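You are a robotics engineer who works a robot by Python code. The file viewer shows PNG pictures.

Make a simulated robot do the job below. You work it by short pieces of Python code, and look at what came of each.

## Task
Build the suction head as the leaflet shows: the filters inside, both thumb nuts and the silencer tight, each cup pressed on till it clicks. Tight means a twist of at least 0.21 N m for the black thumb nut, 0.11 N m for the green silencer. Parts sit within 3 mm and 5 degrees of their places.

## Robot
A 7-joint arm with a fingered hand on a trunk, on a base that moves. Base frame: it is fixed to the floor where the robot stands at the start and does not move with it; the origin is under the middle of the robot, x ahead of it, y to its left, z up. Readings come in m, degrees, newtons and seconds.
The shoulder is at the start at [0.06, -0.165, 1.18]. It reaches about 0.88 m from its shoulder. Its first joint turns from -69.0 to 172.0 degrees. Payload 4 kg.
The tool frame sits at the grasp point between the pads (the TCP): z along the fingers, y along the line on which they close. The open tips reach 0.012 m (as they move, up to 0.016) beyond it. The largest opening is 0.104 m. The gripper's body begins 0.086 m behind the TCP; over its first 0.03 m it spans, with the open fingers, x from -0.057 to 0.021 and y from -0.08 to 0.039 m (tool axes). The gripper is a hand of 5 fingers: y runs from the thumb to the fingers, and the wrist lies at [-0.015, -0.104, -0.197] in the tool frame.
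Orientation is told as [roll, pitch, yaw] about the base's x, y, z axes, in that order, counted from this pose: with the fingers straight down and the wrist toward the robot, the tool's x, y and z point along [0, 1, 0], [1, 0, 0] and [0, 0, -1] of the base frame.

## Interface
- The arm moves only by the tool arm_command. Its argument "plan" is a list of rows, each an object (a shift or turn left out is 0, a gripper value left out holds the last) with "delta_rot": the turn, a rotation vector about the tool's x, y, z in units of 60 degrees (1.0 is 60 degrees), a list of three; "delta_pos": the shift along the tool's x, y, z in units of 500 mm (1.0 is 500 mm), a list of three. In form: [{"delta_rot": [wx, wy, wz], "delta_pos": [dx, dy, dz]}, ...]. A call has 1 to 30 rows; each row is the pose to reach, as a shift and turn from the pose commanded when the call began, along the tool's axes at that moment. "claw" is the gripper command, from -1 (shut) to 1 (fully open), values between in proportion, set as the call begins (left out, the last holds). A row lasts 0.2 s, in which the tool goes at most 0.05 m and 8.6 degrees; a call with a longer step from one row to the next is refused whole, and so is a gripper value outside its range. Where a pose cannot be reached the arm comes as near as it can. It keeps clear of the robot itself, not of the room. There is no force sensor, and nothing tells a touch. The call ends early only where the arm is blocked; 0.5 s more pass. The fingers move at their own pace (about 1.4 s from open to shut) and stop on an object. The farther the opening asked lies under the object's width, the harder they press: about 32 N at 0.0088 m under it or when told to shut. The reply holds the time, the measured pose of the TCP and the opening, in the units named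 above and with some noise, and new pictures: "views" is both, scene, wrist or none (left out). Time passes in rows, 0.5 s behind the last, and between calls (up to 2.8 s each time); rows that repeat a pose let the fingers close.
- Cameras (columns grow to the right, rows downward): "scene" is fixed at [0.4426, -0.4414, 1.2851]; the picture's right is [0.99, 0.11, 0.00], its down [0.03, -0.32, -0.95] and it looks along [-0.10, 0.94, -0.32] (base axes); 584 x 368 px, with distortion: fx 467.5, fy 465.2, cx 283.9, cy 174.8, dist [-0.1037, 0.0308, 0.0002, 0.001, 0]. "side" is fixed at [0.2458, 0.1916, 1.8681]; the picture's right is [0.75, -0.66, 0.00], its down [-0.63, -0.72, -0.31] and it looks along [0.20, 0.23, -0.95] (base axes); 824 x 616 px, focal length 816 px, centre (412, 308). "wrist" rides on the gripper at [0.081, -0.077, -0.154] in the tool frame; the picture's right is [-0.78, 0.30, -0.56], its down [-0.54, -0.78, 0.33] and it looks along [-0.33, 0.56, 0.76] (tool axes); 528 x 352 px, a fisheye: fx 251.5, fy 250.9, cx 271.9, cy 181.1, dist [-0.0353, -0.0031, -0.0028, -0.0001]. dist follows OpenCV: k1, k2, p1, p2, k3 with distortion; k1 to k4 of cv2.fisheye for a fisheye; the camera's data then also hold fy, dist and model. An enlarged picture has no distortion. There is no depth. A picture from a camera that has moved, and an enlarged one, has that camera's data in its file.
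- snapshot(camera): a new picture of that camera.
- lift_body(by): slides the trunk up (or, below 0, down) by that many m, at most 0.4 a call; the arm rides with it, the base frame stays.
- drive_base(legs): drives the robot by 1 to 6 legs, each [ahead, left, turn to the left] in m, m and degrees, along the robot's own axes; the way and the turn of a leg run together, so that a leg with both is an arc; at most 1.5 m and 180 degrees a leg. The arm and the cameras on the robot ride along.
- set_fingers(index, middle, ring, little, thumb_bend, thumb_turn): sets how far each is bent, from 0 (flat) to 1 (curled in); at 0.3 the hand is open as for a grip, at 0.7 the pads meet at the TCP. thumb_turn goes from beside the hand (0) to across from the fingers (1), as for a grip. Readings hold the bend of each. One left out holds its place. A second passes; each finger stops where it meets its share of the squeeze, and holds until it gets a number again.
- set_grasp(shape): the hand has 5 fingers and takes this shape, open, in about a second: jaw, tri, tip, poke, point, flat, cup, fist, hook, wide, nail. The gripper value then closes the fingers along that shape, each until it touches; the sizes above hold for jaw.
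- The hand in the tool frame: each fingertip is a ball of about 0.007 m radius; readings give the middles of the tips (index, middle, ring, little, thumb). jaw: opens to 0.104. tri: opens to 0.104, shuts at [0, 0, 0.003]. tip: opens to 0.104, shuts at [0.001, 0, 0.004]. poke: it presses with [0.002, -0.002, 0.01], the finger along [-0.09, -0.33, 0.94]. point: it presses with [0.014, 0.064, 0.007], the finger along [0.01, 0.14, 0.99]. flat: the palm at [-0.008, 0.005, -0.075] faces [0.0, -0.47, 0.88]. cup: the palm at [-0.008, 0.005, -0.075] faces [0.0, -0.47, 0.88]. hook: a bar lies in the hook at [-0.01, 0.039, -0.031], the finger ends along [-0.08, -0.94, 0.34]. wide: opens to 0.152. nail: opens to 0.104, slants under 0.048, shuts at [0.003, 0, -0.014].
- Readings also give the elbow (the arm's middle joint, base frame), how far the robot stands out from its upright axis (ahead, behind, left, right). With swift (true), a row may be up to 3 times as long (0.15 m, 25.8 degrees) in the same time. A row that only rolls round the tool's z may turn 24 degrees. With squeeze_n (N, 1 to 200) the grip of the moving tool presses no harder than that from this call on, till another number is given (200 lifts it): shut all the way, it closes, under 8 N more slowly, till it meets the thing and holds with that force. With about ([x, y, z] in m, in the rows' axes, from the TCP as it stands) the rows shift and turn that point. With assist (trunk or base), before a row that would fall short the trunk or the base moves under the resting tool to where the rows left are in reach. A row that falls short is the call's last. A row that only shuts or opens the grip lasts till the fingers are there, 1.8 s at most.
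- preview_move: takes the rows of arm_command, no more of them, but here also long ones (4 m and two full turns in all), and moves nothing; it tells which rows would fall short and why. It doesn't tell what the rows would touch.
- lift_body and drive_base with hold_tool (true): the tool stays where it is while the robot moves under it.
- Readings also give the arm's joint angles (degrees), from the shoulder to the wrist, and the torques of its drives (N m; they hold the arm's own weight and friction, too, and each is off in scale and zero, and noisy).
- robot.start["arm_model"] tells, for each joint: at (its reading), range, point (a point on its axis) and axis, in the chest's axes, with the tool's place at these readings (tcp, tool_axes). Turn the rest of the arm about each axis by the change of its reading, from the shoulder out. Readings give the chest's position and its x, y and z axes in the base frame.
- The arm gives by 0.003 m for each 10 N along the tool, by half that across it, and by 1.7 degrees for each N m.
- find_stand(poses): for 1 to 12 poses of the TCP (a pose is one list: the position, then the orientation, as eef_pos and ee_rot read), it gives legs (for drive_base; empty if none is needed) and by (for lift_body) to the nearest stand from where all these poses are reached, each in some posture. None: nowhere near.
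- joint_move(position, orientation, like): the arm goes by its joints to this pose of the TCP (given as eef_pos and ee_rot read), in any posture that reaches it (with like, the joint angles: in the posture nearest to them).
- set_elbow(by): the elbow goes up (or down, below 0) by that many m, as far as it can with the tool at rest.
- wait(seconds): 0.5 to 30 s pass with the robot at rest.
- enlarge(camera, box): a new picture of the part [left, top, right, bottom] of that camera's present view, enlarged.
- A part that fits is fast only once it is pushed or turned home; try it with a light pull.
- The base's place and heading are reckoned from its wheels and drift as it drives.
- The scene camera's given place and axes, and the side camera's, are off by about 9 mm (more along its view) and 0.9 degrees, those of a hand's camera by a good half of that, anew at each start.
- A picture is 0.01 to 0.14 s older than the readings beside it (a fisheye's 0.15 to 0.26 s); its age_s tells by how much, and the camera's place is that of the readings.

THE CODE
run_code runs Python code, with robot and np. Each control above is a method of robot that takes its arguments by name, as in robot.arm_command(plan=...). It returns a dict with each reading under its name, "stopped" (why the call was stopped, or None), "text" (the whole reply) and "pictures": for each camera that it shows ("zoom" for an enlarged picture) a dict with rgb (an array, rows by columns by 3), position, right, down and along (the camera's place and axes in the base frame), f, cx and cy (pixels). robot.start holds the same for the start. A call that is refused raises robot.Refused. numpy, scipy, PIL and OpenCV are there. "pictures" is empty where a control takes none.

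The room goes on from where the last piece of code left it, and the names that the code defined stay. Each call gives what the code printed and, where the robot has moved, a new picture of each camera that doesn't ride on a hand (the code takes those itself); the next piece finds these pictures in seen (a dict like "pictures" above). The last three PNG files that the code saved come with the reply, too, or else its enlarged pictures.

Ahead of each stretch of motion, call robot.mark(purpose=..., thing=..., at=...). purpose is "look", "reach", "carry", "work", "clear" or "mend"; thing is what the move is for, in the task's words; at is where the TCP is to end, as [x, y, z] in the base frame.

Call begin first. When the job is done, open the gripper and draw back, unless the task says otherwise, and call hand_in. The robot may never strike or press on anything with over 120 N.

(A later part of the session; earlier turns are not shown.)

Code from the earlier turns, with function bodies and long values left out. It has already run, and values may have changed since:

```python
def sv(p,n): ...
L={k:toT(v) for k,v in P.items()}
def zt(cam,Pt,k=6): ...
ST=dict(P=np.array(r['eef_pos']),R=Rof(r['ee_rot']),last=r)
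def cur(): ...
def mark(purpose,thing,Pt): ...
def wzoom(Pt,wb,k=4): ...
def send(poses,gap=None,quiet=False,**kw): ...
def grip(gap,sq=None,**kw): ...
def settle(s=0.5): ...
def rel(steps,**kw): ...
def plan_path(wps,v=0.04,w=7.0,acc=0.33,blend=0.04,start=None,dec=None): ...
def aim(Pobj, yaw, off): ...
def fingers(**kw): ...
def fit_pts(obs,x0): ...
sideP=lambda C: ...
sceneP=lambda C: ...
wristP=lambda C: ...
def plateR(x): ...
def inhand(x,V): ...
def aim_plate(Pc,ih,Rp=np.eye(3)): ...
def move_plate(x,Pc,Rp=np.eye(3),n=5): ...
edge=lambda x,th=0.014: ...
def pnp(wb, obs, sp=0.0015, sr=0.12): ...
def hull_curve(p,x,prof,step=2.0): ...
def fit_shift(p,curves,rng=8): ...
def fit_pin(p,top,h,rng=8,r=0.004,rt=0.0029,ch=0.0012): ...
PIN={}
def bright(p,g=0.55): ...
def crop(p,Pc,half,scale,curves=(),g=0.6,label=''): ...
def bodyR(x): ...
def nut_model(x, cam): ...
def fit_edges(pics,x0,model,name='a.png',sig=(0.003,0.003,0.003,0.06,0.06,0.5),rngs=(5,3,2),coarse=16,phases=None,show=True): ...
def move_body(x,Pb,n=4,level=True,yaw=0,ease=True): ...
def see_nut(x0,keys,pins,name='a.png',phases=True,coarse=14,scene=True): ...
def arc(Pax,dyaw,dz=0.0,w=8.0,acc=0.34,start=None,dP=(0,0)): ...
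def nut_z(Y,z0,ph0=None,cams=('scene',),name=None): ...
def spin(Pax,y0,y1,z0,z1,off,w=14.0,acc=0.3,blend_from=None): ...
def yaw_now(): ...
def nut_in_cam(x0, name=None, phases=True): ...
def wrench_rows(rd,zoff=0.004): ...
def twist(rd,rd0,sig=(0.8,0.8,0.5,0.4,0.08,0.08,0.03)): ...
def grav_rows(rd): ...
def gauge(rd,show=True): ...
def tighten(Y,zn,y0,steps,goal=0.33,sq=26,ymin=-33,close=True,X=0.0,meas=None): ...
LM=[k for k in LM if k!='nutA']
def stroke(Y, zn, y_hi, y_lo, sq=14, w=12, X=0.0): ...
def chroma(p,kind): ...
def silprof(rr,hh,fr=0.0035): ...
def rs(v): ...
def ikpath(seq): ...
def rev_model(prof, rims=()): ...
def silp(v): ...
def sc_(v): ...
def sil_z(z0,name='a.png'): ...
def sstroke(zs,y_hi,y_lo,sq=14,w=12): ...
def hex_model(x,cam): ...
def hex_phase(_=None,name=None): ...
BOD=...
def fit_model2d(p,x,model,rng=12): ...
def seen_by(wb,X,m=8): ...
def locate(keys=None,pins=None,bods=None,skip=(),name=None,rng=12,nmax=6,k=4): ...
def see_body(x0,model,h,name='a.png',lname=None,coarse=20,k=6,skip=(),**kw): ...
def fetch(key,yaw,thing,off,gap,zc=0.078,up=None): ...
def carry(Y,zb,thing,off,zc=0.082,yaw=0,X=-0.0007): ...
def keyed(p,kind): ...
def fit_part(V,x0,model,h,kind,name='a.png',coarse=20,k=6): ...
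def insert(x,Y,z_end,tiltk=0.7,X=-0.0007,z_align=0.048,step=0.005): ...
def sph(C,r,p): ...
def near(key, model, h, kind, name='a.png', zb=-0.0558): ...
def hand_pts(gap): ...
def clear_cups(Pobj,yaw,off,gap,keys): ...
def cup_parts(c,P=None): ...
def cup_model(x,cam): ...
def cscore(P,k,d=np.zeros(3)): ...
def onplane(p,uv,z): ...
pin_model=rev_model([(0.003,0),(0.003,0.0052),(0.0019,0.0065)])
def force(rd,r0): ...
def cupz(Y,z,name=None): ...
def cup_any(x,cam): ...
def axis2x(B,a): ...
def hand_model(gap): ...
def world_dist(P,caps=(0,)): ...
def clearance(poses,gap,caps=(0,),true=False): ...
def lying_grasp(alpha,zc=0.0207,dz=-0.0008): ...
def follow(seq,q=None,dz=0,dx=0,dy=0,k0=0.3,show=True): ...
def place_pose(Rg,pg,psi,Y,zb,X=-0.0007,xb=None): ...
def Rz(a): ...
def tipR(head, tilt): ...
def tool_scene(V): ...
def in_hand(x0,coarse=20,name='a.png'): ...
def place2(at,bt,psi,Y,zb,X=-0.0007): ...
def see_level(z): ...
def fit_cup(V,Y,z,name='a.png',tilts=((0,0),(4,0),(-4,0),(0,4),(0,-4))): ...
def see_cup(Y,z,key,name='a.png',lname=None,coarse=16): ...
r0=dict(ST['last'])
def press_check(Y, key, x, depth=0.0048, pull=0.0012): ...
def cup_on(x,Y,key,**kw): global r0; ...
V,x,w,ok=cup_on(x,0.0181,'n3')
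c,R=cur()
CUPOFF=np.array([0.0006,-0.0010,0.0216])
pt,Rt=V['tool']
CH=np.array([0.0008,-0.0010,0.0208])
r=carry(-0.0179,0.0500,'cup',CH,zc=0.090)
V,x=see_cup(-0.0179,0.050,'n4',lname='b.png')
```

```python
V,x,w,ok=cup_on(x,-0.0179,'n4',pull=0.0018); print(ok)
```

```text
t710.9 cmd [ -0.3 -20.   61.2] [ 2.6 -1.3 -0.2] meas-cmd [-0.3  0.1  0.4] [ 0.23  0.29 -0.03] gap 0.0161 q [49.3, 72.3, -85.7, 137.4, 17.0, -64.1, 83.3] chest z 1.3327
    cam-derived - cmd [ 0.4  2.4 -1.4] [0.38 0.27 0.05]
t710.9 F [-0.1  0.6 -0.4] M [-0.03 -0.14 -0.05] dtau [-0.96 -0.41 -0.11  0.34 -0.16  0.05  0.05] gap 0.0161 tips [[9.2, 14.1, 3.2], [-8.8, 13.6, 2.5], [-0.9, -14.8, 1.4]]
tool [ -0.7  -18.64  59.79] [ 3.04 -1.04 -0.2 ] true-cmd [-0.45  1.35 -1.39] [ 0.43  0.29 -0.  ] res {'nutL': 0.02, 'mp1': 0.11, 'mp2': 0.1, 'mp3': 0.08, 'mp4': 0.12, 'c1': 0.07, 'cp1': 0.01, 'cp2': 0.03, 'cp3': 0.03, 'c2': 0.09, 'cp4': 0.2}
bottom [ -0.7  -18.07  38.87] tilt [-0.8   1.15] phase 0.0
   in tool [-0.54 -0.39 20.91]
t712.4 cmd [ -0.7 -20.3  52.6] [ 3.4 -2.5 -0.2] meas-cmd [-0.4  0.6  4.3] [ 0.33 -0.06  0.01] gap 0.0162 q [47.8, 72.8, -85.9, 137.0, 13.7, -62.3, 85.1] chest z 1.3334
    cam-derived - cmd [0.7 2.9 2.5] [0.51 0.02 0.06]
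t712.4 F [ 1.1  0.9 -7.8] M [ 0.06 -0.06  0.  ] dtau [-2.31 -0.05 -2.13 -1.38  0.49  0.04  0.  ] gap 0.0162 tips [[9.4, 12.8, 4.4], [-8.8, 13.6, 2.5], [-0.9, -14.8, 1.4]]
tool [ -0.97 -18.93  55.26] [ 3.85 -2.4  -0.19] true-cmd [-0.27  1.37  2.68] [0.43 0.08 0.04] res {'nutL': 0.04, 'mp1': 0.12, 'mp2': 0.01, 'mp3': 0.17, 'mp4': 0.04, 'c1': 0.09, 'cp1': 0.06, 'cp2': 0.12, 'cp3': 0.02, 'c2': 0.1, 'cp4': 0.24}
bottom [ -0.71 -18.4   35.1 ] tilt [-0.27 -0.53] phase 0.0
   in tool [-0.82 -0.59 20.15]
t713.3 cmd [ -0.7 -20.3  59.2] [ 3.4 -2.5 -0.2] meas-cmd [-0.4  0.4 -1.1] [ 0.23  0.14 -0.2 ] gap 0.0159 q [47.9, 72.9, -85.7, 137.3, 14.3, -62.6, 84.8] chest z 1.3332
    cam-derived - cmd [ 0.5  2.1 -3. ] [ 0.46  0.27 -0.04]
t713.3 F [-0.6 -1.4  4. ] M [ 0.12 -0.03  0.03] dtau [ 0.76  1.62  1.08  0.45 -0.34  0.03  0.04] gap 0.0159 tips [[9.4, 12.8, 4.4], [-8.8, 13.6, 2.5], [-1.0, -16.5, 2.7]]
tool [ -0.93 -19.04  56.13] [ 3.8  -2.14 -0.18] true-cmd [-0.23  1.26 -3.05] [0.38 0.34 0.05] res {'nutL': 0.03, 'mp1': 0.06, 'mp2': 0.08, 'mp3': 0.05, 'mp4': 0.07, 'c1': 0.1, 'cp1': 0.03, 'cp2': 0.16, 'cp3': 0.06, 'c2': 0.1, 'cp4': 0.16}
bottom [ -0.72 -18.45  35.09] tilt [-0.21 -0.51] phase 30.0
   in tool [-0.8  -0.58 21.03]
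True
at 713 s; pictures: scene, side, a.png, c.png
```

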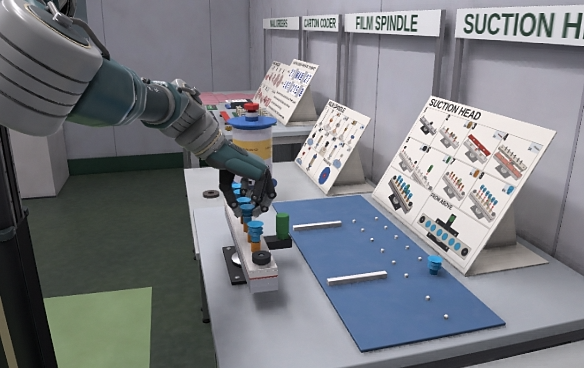

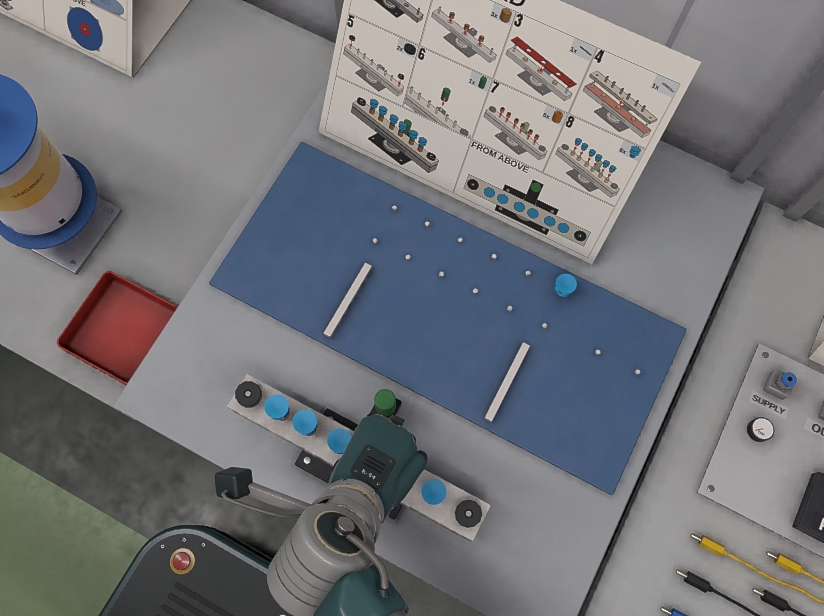

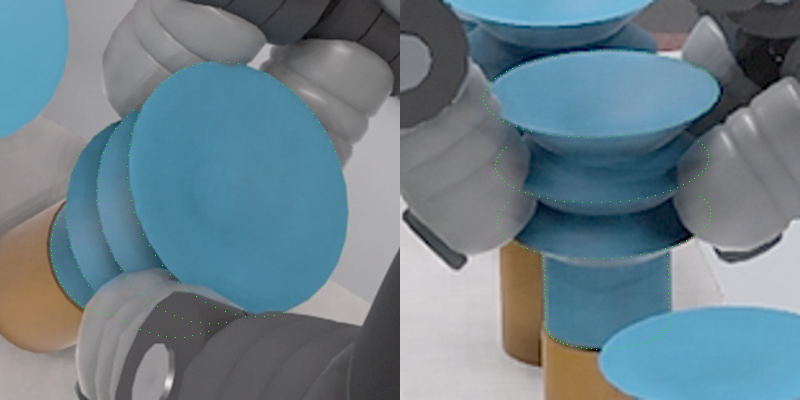

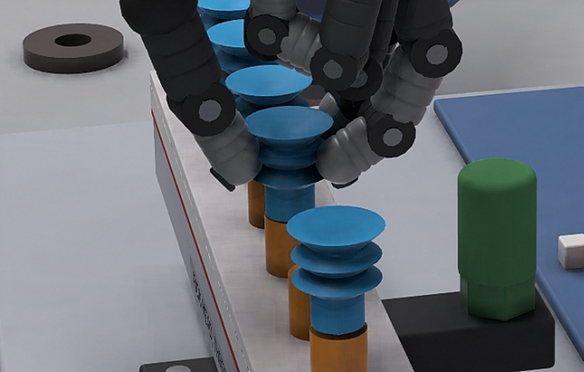

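```python
c,R=cur(); mark('clear','cup',c); r=grip(0.038,10); force(r,r0)
V,x=see_cup(-0.0179,0.0351,'n4',name='b.png'); assert abs(x[2]-0.0351)<0.0004
PIN['n4']['h']=0; BOD['c4']=(np.r_[x[:3],0,0,0],cup_model,0.0292)
r=fetch('cup6',0,'cup',CUPOFF,0.038,zc=0.092); settle()
V,x=near('cup6',cup_model,0.029,'cup')
pt,Rt=V['tool']; print('by L',np.round(Rt.T@(np.r_[L['cup6'][:2],-0.0558]-pt)*1000,2))
sv(zt('scene',L['cup6'],6),'c.png')
```

```text
t715.5 gap 0.0378 bend [0.55, 0.56, 0.95, 0.96, 0.55, 1.0] tips [[9.8, 26.2, 4.3], [-8.7, 26.1, 3.5], [0.1, -26.6, 2.9]]
t715.5 F [ 0.2 -0.7 -1.1] M [ 0.05 -0.03  0.02] dtau [-0.49  0.75 -0.28 -0.46  0.   -0.08 -0.02] gap 0.0378 tips [[9.8, 26.2, 4.3], [-8.7, 26.1, 3.5], [0.1, -26.6, 2.9]]
tool [ -0.53 -19.    57.43] [ 3.8  -2.25 -0.2 ] true-cmd [ 0.17  1.3  -1.75] [0.38 0.23 0.03] res {'nutL': 0.06, 'mp1': 0.03, 'mp2': 0.13, 'mp3': 0.23, 'mp4': 0.06, 'c1': 0.06, 'cp1': 0.02, 'cp2': 0.1, 'cp3': 0.07, 'c2': 0.08, 'cp4': 0.17}
bottom [ -0.57 -18.26  35.09] tilt [-0.44 -0.28] phase 0.0
   in tool [-0.74 -0.92 22.32]
t719.8 cmd [ 319.  -126.7  -33.2] [-0.2 -0.1 -0.1] meas-cmd [0.8 1.2 1. ] [ 0.09 -0.16 -0.17] gap 0.0378 q [62.0, 36.7, -83.2, 50.4, 62.0, -32.7, 25.9] chest z 1.3322
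    cam-derived - cmd [ 1.7  2.7 -0.8] [ 0.3  -0.11  0.05]
bottom [ 320.22 -122.8   -55.29] tilt [ 0.22 -0.04] phase 30.0
tool [ 320.72 -124.04  -33.89] part in tool [ 1.22 -0.58 21.4 ]
by L [-0.88 -0.93 21.91]
at 720 s; pictures: scene, side, b.png, a.png, c.png
```

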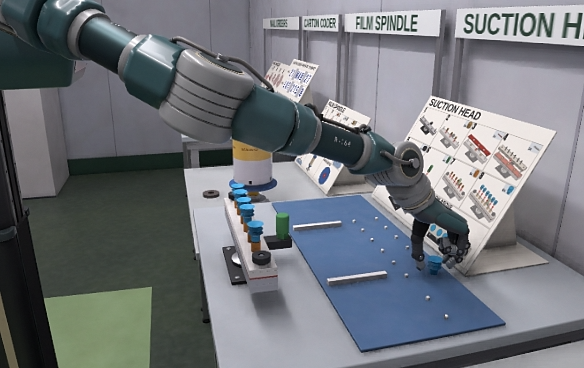

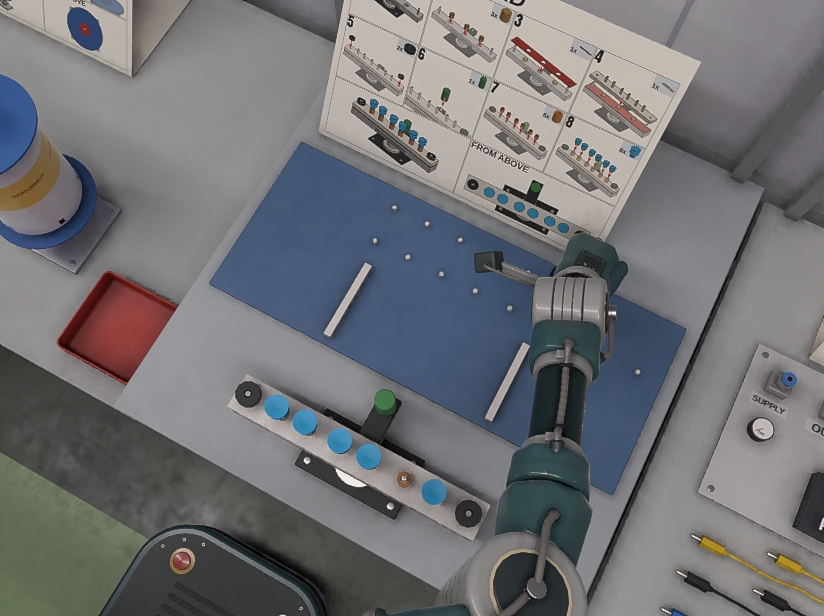

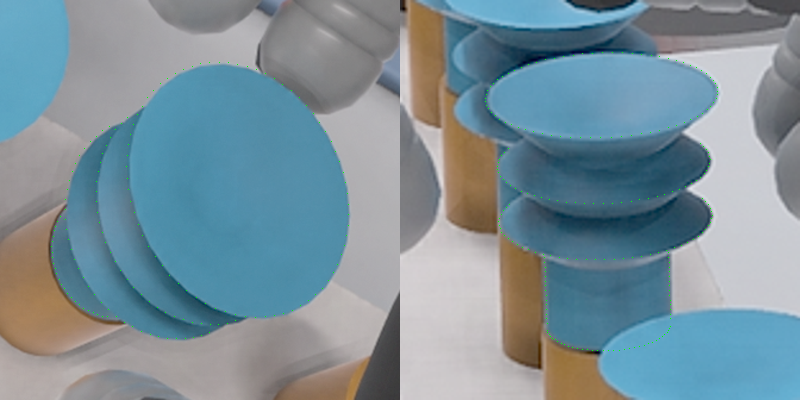

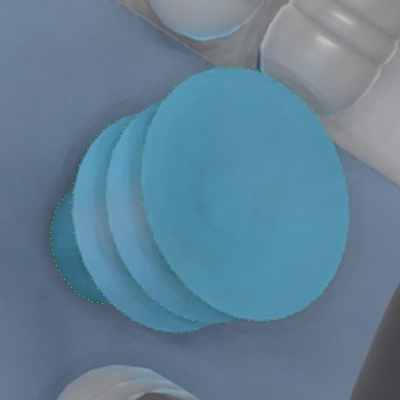

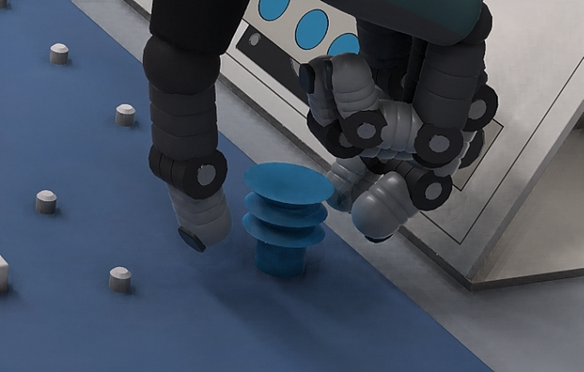

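```python
LM.remove('cup6')
r=grip(0.0,12)
CH=np.array([0.0002,-0.0010,0.0212])
print(clearance([aim([-0.0007,-0.0619,0.033],0,CH)],38,caps=(0,1,2,3,5)))
r=carry(-0.0619,0.0505,'cup',CH,zc=0.092)
print([np.round(np.array(ST['last']['fingertips'][i])*1000,1).tolist() for i in (0,1,4)])
V,x=see_cup(-0.0619,0.050,'n5',lname='b.png')
sv(zt('scene',np.array([-0.0007,-0.062,0.05]),6),'c.png')
```

```text
t721.6 gap 0.0192 bend [0.64, 0.64, 0.95, 0.96, 0.61, 1.0] tips [[9.4, 15.2, 4.3], [-9.2, 14.7, 4.9], [-0.4, -19.4, 3.4]]
{'n6': (13.5, 0, [-26, 15, -31])}
t725.9 cmd [ -1.6 -63.3  72.7] [-0.2 -0.1 -0.1] meas-cmd [1.1 0.6 0.3] [ 0.09 -0.16 -0.17] gap 0.0166 q [52.6, 79.3, -86.1, 137.4, 21.9, -60.6, 77.8] chest z 1.3313
    cam-derived - cmd [ 0.3  2.9 -1. ] [ 0.25 -0.18 -0.05]
[[8.9, 14.0, 3.6], [-9.3, 15.4, 3.7], [-1.2, -17.6, 2.8]]
tool [ -1.22 -61.83  70.54] [ 0.02 -0.19 -0.21] true-cmd [ 0.38  1.47 -2.16] [ 0.27 -0.11 -0.06] res {'nutL': 0.13, 'silF': 0.11, 'mp1': 0.07, 'mp2': 0.1, 'mp3': 0.08, 'mp4': 0.13, 'mp5': 0.02, 'c1': 0.05, 'cp1': 0.01, 'cp2': 0.01, 'cp3': 0.03, 'c2': 0.14, 'cp4': 0.08, 'c3': 0.13, 'cp5': 0.03}
bottom [ -1.3  -61.79  48.48] tilt [-0.93 -0.24] phase 0.0
   in tool [ 0.03 -0.16 22.06]
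at 726 s; pictures: scene, side, b.png, a.png, c.png
```

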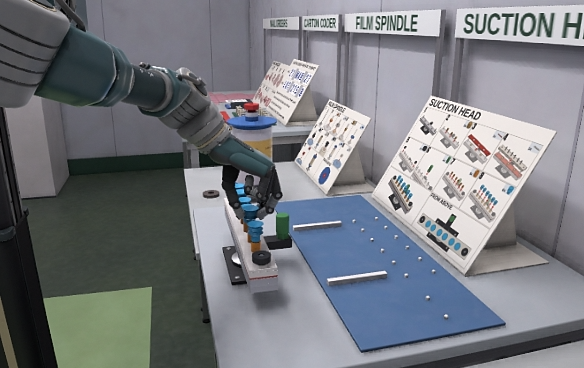

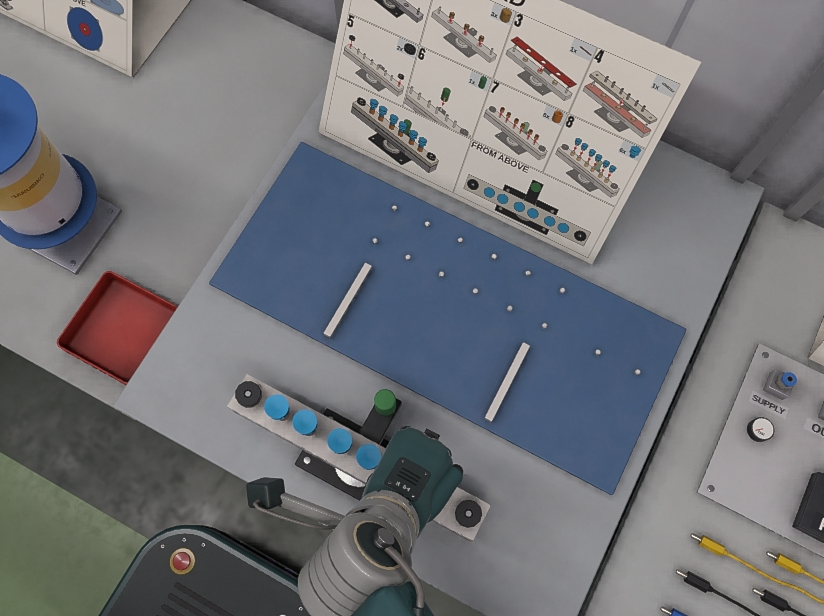

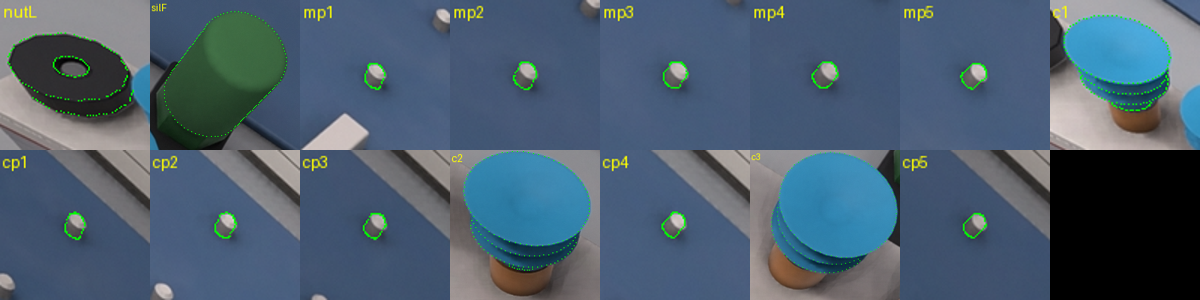

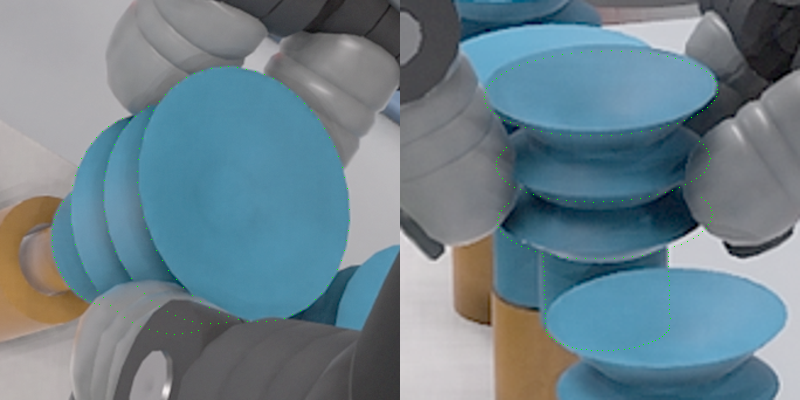

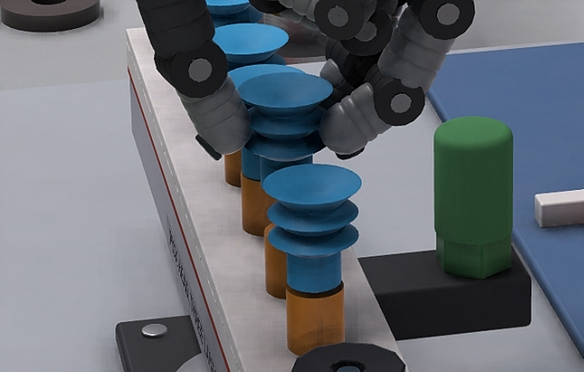

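```python
_cup_model=cup_model
def cup_model(x,cam):
    P,T=_cup_model(x,cam)
    if cam[1]<-0.4 and -0.075<x[1]<-0.01:
        X=P@bodyR(x).T+x[:3]; d=cam-X; hid=np.zeros(len(X),bool)
        for z in np.arange(0.046,0.0665,0.002):
            t=(z-X[:,2])/d[:,2]; Q=X+d*t[:,None]; hid|=(t>0)&(np.hypot(Q[:,0]+0.0007,Q[:,1]+0.098)<0.0145)
        return P[~hid],T[~hid]
    return P,T
x=fit_cup(V,-0.0619,0.0492)
C=x[:3]+[0,0,0.0145]
x_=fit_edges([wzoom(C,V['pose'],6),zt('scene',C)],x+[0,0,0.0005,0,0,0],cup_model,name='b.png',coarse=0,sig=(0.003,0.003,0.003,0.1,0.1,0.001),rngs=(3,2,1.5))
```

```text
bottom [ -1.51 -61.53  49.11] tilt [-0.94 -0.66] phase 30.0
   in tool [ 0.29 -0.36 21.43]
bottom [ -1.8  -61.31  49.18] tilt [-0.5   0.24] phase 30.0
at 726 s; pictures: a.png, b.png
```

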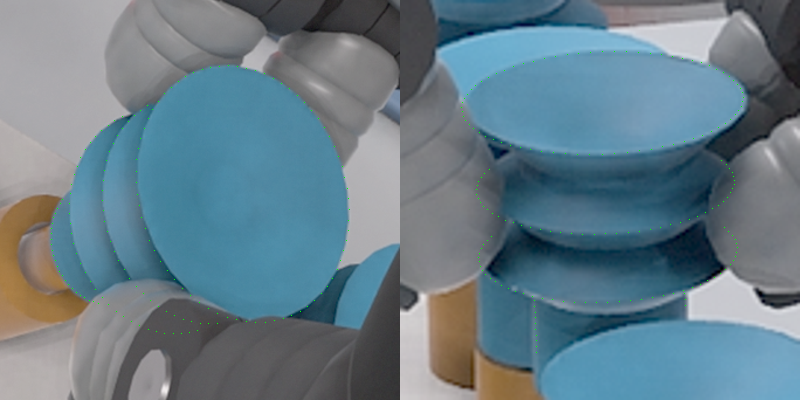

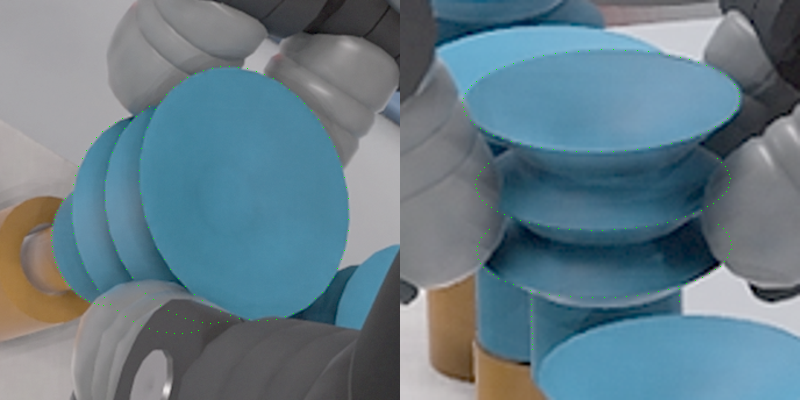

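```python
x=0.5*(x+x_)
V,x,w,ok=cup_on(x,-0.0619,'n5',pull=0.0016); print(ok)
```

```text
t728.2 cmd [ -0.6 -64.2  61.8] [ 0.4  0.1 -0.1] meas-cmd [2.8 0.9 1.1] [ 0.18 -0.04 -0.17] gap 0.013 q [51.5, 78.7, -86.5, 135.7, 21.3, -58.8, 78.2] chest z 1.3313
    cam-derived - cmd [-0.1  2.6 -0.7] [ 0.36  0.23 -0.  ]
t728.2 F [ 0.5  0.  -0.3] M [0.01 0.03 0.01] dtau [ 0.12 -0.03  0.09 -0.19  0.01  0.03  0.  ] gap 0.013 tips [[9.4, 12.9, 5.5], [-8.8, 14.0, 3.8], [-1.2, -15.8, 3.1]]
tool [  0.6  -62.44  60.25] [ 0.69  0.3  -0.21] true-cmd [ 1.17  1.8  -1.58] [ 0.33  0.2  -0.06] res {'nutL': 0.15, 'silF': 0.11, 'mp1': 0.07, 'mp2': 0.01, 'mp3': 0.1, 'mp4': 0.04, 'mp5': 0.05, 'c1': 0.06, 'cp1': 0.02, 'cp2': 0.03, 'cp3': 0.11, 'c2': 0.13, 'cp4': 0.12, 'c3': 0.13, 'cp5': 0.13}
bottom [ -0.44 -62.6   38.51] tilt [-1.13  3.  ] phase 30.0
   in tool [-0.43 -0.92 21.75]
t729.8 cmd [ -1.8 -64.7  53.5] [ 1.5 -2.9 -0.2] meas-cmd [1.  1.4 4.4] [ 0.44 -0.55 -0.12] gap 0.013 q [48.7, 80.0, -87.1, 135.8, 13.8, -55.3, 83.0] chest z 1.332
    cam-derived - cmd [0.9 2.6 1.7] [ 0.6  -0.25 -0.01]
t729.8 F [ 0.1  0.1 -9.1] M [ 0.03 -0.07  0.02] dtau [-3.47 -0.01 -2.84 -1.51  0.67 -0.2  -0.09] gap 0.013 tips [[9.0, 12.6, 4.9], [-8.8, 14.0, 3.8], [-1.2, -16.9, 2.9]]
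 drop cp4 0.35
tool [ -0.72 -62.65  55.91] [ 2.1  -3.08 -0.2 ] true-cmd [1.07 2.04 2.36] [ 0.6  -0.19  0.  ] res {'nutL': 0.05, 'silF': 0.09, 'mp1': 0.1, 'mp2': 0.18, 'mp3': 0.11, 'mp4': 0.14, 'mp5': 0.01, 'c1': 0.09, 'cp1': 0.06, 'cp2': 0.03, 'cp3': 0.2, 'c2': 0.06, 'c3': 0.04, 'cp5': 0.07}
bottom [ -0.41 -62.62  34.47] tilt [-0.3  -0.23] phase 0.0
   in tool [-0.76 -0.84 21.41]
press not as expected
False
at 730 s; pictures: scene, side, a.png, c.png
```

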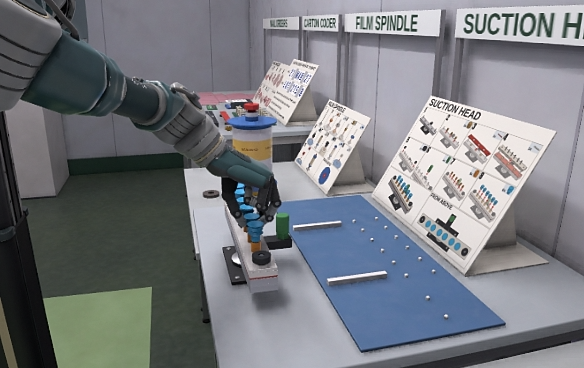

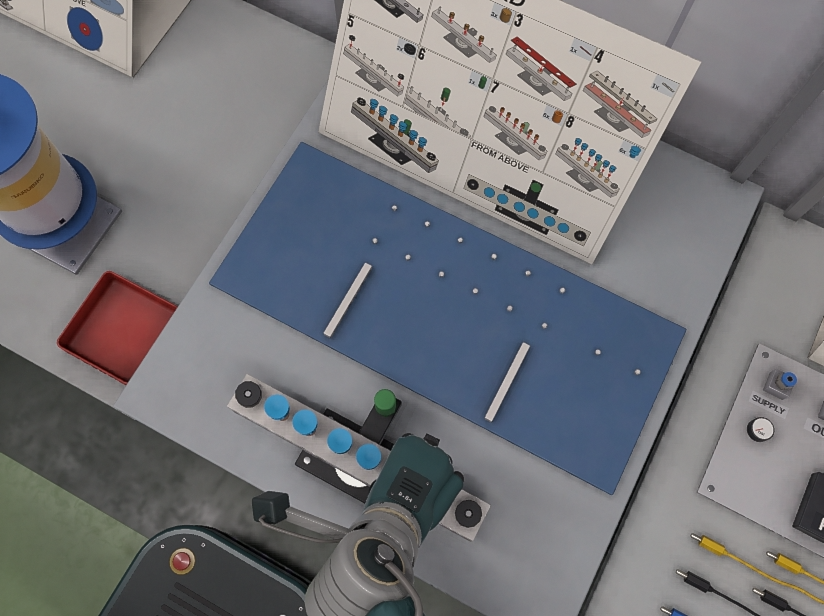

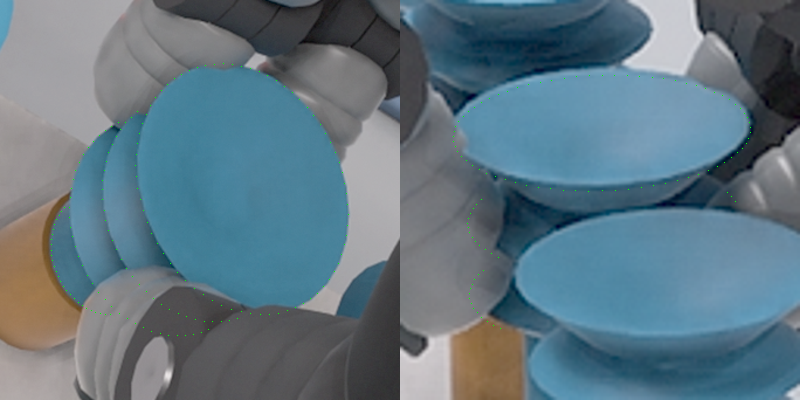

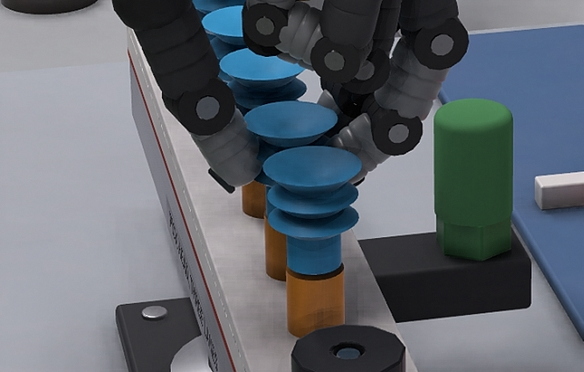

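```python
def fit_plain(V,Y,z,name='a.png'):
    C=np.array([-0.0007,Y,z+0.0145]); return fit_edges([wzoom(C,V['pose'],6),zt('scene',C)],np.r_[-0.0007,Y-0.0003,z,0,0,0],cup_model,name=name,coarse=0,sig=(0.003,0.003,0.003,0.1,0.1,0.001),rngs=(4,3,2,1.5))
x_=fit_plain(V,-0.0619,0.0352,'b.png')
c,R=cur(); mark('work','cup',c+[0,0,0.0063]); r=rel([[0,0,2.8],[0,0,5.1],[0,0,6.3],[0,0,6.3]]); w=force(r,r0)
V=locate(skip=['n5']); x=fit_plain(V,-0.0619,0.0352)
sv(zt('scene',np.array([-0.0007,-0.062,0.05]),6),'c.png')
```

```text
bottom [ -0.87 -62.14  35.03] tilt [0.2  0.27] phase 30.0
t730.6 cmd [ -1.8 -64.7  59.8] [ 1.5 -2.9 -0.2] meas-cmd [ 0.6  2.2 -1.1] [ 0.35 -0.05 -0.23] gap 0.0124 q [48.9, 80.0, -86.9, 136.1, 14.5, -55.8, 82.6] chest z 1.3321
    cam-derived - cmd [ 1.3  2.5 -2.9] [0.52 0.09 0.01]
t730.6 F [ 0.7  0.2 -0.2] M [-0.07 -0.06 -0.03] dtau [-0.31 -0.46  0.27 -0.05 -0.23 -0.08 -0.01] gap 0.0124 tips [[9.0, 12.6, 4.9], [-8.8, 14.0, 3.8], [-1.2, -16.9, 2.9]]
tool [ -0.65 -62.68  56.51] [ 2.05 -2.84 -0.24] true-cmd [ 1.14  2.02 -3.34] [ 0.56  0.05 -0.03] res {'nutL': 0.09, 'silF': 0.05, 'mp1': 0.07, 'mp2': 0.22, 'mp3': 0.1, 'mp4': 0.13, 'mp5': 0.05, 'c1': 0.05, 'cp1': 0.03, 'cp2': 0.02, 'cp3': 0.12, 'c2': 0.12, 'cp4': 0.23, 'c3': 0.05, 'cp5': 0.03}
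bottom [ -0.86 -62.13  35.05] tilt [0.21 0.35] phase 30.0
at 731 s; pictures: scene, side, b.png, a.png, c.png
```

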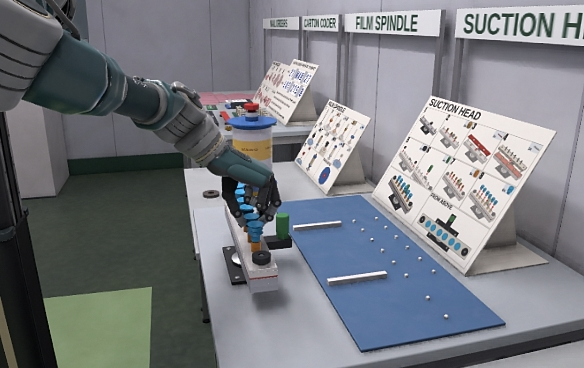

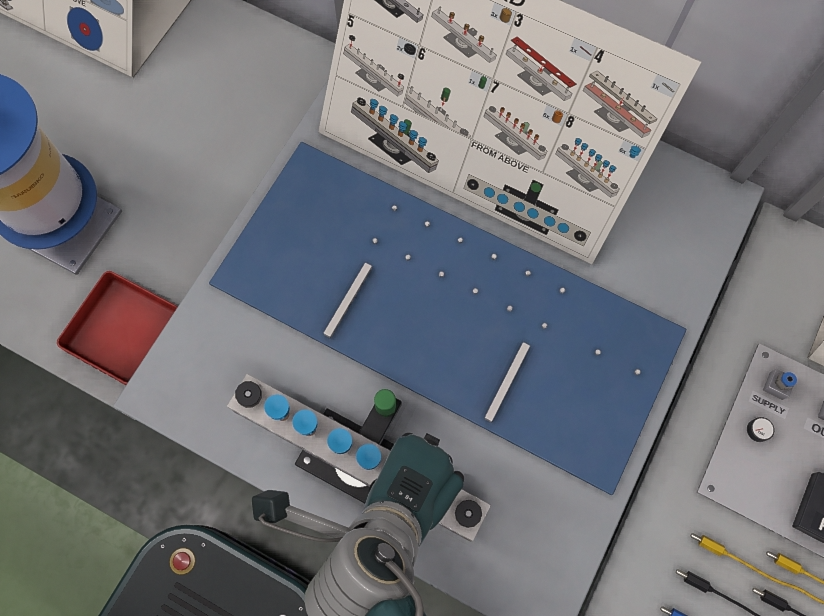

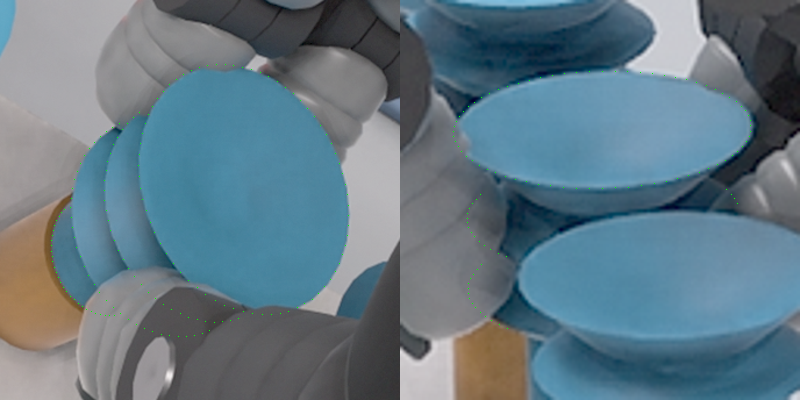

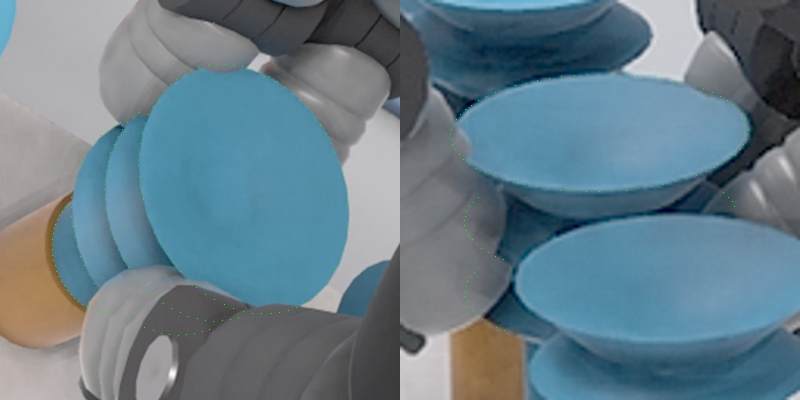

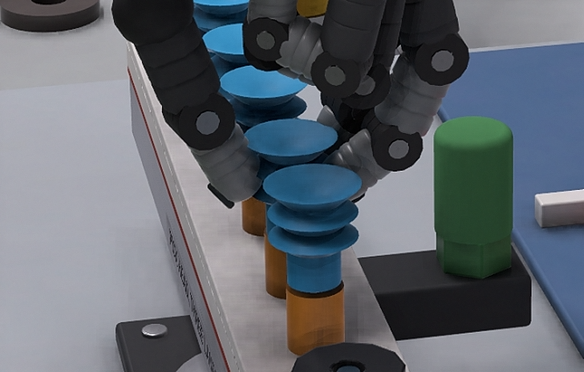

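```python
r=rel([[0,0,1.1],[0,0,1.1]]); w=force(r,r0); V=locate(skip=['n5']); x=fit_plain(V,-0.0619,0.0352); assert abs(x[2]-0.0351)<0.0004
c,R=cur(); mark('clear','cup',c); r=grip(0.039,10); force(r,r0)
V=locate(skip=['n5']); x=fit_plain(V,-0.0619,0.0352,'b.png'); assert abs(x[2]-0.0351)<0.0004
PIN['n5']['h']=0
pg,Rg=aim([-0.0007,-0.0981,0.0361],0,np.array([0.0004,-0.0010,0.0212])); pg=pg+[0.0008,-0.0005,0.0004]
path=plan_path([(pg,Rg)],0.012,2.0,0.4,dec=0.25); print(len(path),clearance(path,39,caps=(0,1,2,3,4,5)))
mark('reach','cup',pg); r=send(path); r0=dict(settle())
V,x=see_cup(-0.0979,0.0361,'n6'); sv(zt('scene',np.array([-0.0007,-0.098,0.05]),6),'c.png')
```

```text
t731.1 cmd [ -1.8 -64.7  60.9] [ 1.5 -2.9 -0.2] meas-cmd [ 0.7  2.  -1.8] [ 0.35 -0.05 -0.13] gap 0.0121 q [48.9, 80.2, -86.9, 136.2, 14.5, -55.6, 82.5] chest z 1.3321
    cam-derived - cmd [ 1.3  2.3 -3.6] [0.56 0.11 0.06]
t731.1 F [-0.3 -1.9  3.3] M [ 0.07 -0.13  0.03] dtau [ 0.03  1.75  1.04  0.01 -0.52 -0.15  0.  ] gap 0.0121 tips [[9.1, 12.6, 5.0], [-8.8, 14.0, 3.8], [0.6, -15.9, 3.2]]
tool [ -0.76 -62.82  56.85] [ 2.06 -2.79 -0.23] true-cmd [ 1.03  1.87 -4.1 ] [ 0.56  0.1  -0.03] res {'nutL': 0.08, 'silF': 0.02, 'mp1': 0.05, 'mp2': 0.24, 'mp3': 0.08, 'mp4': 0.09, 'mp5': 0.07, 'c1': 0.02, 'cp1': 0.03, 'cp2': 0.03, 'cp3': 0.12, 'c2': 0.11, 'cp4': 0.23, 'c3': 0.06, 'cp5': 0.06}
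bottom [ -0.84 -62.11  35.05] tilt [0.26 0.26] phase 0.0
t732.5 gap 0.0389 bend [0.55, 0.55, 0.96, 0.97, 0.55, 1.0] tips [[8.6, 27.0, 4.3], [-9.1, 26.6, 4.2], [0.5, -27.7, 2.4]]
t732.5 F [ 0.1  0.6 -1.4] M [-0.07 -0.06 -0.01] dtau [-0.93 -0.66 -0.35  0.07  0.01 -0.01 -0.02] gap 0.0389 tips [[8.6, 27.0, 4.3], [-9.1, 26.6, 4.2], [0.5, -27.7, 2.4]]
tool [ -0.07 -63.18  58.81] [ 2.02 -2.86 -0.27] true-cmd [ 1.73  1.51 -2.14] [ 0.52  0.03 -0.07] res {'nutL': 0.14, 'silF': 0.05, 'mp1': 0.1, 'mp2': 0.14, 'mp3': 0.12, 'mp4': 0.04, 'mp5': 0.1, 'c1': 0.03, 'cp1': 0.03, 'cp2': 0.07, 'cp3': 0.02, 'c2': 0.11, 'cp4': 0.18, 'c3': 0.06, 'cp5': 0.17}
bottom [ -0.76 -62.03  35.  ] tilt [0.22 0.16] phase 30.0
5 {'n5': (5.9, 0, [0, -28, 3]), 'n6': (4.6, 4, [0, -28, 3])}
t733.8 cmd [  -0.8 -100.2   58.7] [-0.2 -0.1 -0.1] meas-cmd [1.6 0.4 0.8] [ 0.29 -0.36 -0.17] gap 0.0393 q [50.0, 84.2, -85.9, 133.4, 21.5, -51.5, 75.7] chest z 1.3322
    cam-derived - cmd [-0.1  0.7 -1.7] [ 0.41 -0.23  0.04]
tool [  0.44 -99.57  56.85] [ 0.12 -0.22 -0.18] true-cmd [ 1.24  0.63 -1.85] [ 0.36 -0.14 -0.03] res {'silF': 0.15, 'mp1': 0.04, 'mp2': 0.03, 'mp3': 0.08, 'mp4': 0.07, 'mp5': 0.05, 'mp6': 0.03, 'c1': 0.04, 'cp2': 0.04, 'cp3': 0.03, 'c2': 0.02, 'cp4': 0.04, 'c3': 0.04, 'cp5': 0.07, 'c4': 0.15}
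bottom [ -0.91 -98.35  36.37] tilt [-0.29 -0.04] phase 0.0
   in tool [ 1.18 -1.43 20.48]
at 734 s; pictures: scene, side, b.png, a.png, c.png
```

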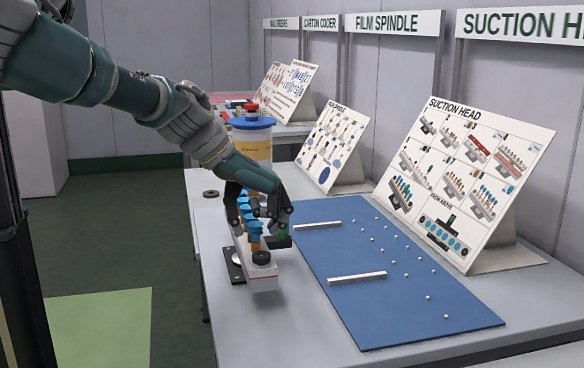

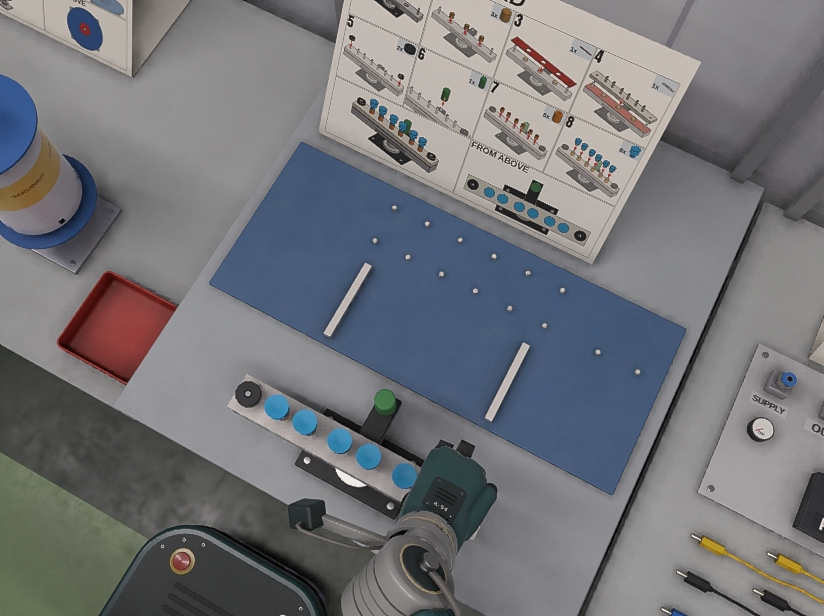

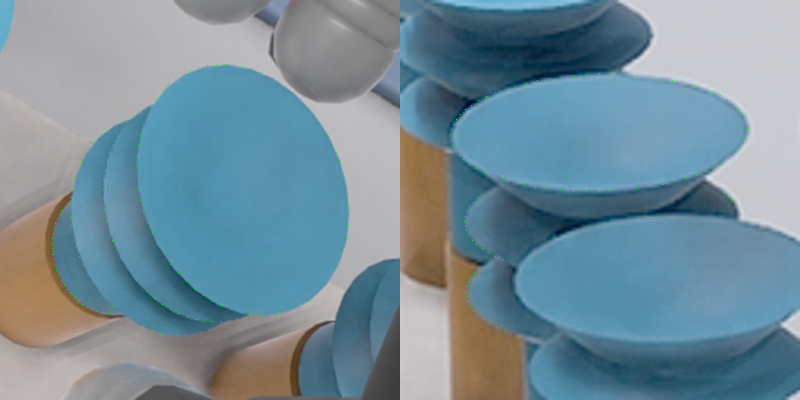

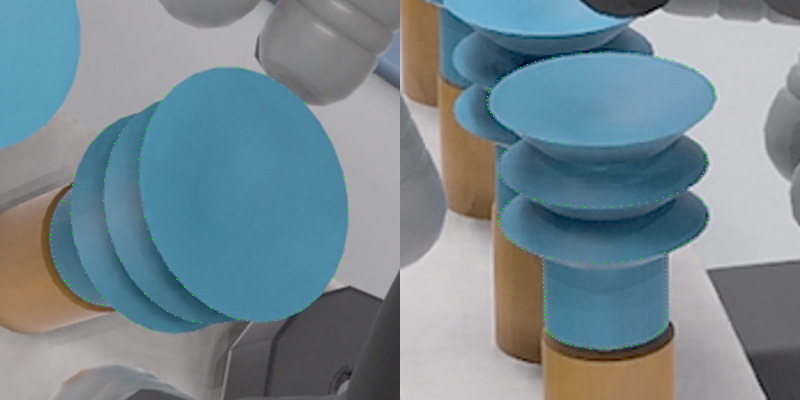

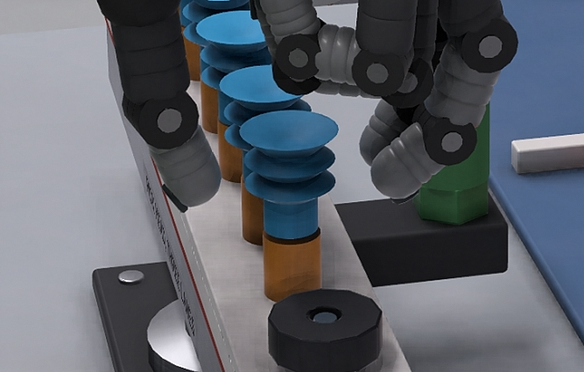

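```python
c,R=cur(); mark('work','cup',c-[0,0,0.006]); r=grip(0.0,12); force(r,r0)
V,x=see_cup(-0.0979,0.0361,'n6')
V,x,w,ok=press_check(-0.0979,'n6',x,pull=0.0018); print(ok)
```

```text
t735.6 gap 0.02 bend [0.63, 0.63, 0.95, 0.96, 0.6, 1.0] tips [[9.6, 14.4, 4.7], [-8.6, 17.3, 2.8], [-0.4, -20.7, 3.0]]
t735.6 F [-0.5 -0.2 -0. ] M [ 0.02 -0.    0.02] dtau [-0.17  0.23 -0.2   0.02  0.07 -0.01 -0.02] gap 0.02 tips [[9.6, 14.4, 4.7], [-8.6, 17.3, 2.8], [-0.4, -20.7, 3.0]]
tool [  0.52 -99.49  56.93] [ 0.13 -0.22 -0.18] true-cmd [ 1.32  0.71 -1.77] [ 0.37 -0.14 -0.03] res {'silF': 0.14, 'mp1': 0.07, 'mp2': 0.03, 'mp3': 0.07, 'mp4': 0.1, 'mp5': 0.05, 'mp6': 0.06, 'c1': 0.06, 'cp2': 0.04, 'cp3': 0.05, 'c2': 0.0, 'cp4': 0.18, 'c3': 0.03, 'cp5': 0.07, 'c4': 0.13}
bottom [ -1.27 -98.49  36.61] tilt [-0.31  0.4 ] phase 0.0
   in tool [ 0.95 -1.87 20.31]
t736.9 cmd [  -0.8 -100.2   52.4] [-0.2 -0.1 -0.1] meas-cmd [1.1 1.1 3. ] [ 0.09 -0.46 -0.07] gap 0.0193 q [49.6, 83.7, -86.0, 133.0, 20.8, -51.4, 76.1] chest z 1.3318
    cam-derived - cmd [0.9 2.3 1. ] [ 0.38 -0.17  0.07]
t736.9 F [ 0.2  0.4 -5.8] M [0.03 0.06 0.04] dtau [-1.49 -0.51 -1.79 -0.8   0.53 -0.05 -0.06] gap 0.0193 tips [[7.5, 14.1, 2.8], [-9.6, 14.7, 3.6], [-0.6, -18.0, 2.9]]
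tool [  0.5  -98.62  54.12] [ 0.14 -0.39 -0.16] true-cmd [1.3  1.58 1.73] [ 0.39 -0.31 -0.01] res {'silF': 0.12, 'mp1': 0.1, 'mp2': 0.03, 'mp3': 0.02, 'mp4': 0.18, 'mp5': 0.06, 'mp6': 0.05, 'c1': 0.07, 'cp2': 0.03, 'cp3': 0.02, 'c2': 0.03, 'cp4': 0.21, 'c3': 0.03, 'cp5': 0.1, 'c4': 0.12}
bottom [ -0.69 -98.41  35.1 ] tilt [-0.26 -0.39] phase 0.0
   in tool [ 0.16 -1.32 19.01]
t739.0 cmd [  -0.8 -100.2   59. ] [-0.2 -0.1 -0.1] meas-cmd [ 0.6 -0.3  3.7] [ 0.29 -0.16 -0.07] gap 0.0185 q [50.1, 84.5, -85.4, 133.7, 22.3, -51.5, 75.1] chest z 1.3317
    cam-derived - cmd [1.4 1.3 0.3] [ 0.42 -0.13  0.07]
t739.0 F [ 0.4 -0.2 -0.4] M [0.03 0.09 0.07] dtau [ 0.57  0.08 -0.03 -0.35  0.12  0.03 -0.07] gap 0.0185 tips [[9.0, 14.0, 3.6], [-8.7, 15.7, 3.0], [-0.5, -19.7, 2.3]]
tool [  0.58 -99.63  59.24] [ 0.21 -0.14 -0.1 ] true-cmd [1.38 0.57 0.25] [ 0.46 -0.06  0.05] res {'silF': 0.12, 'mp1': 0.07, 'mp2': 0.06, 'mp3': 0.07, 'mp4': 0.1, 'mp5': 0.11, 'mp6': 0.02, 'c1': 0.06, 'cp1': 0.01, 'cp2': 0.04, 'cp3': 0.08, 'c2': 0.03, 'cp4': 0.21, 'c3': 0.03, 'cp5': 0.09, 'c4': 0.13}
bottom [ -0.64 -98.25  40.25] tilt [ 1.62 -0.54] phase 30.0
   in tool [ 1.31 -1.27 18.99]
True
at 739 s; pictures: scene, side, a.png, c.png
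```

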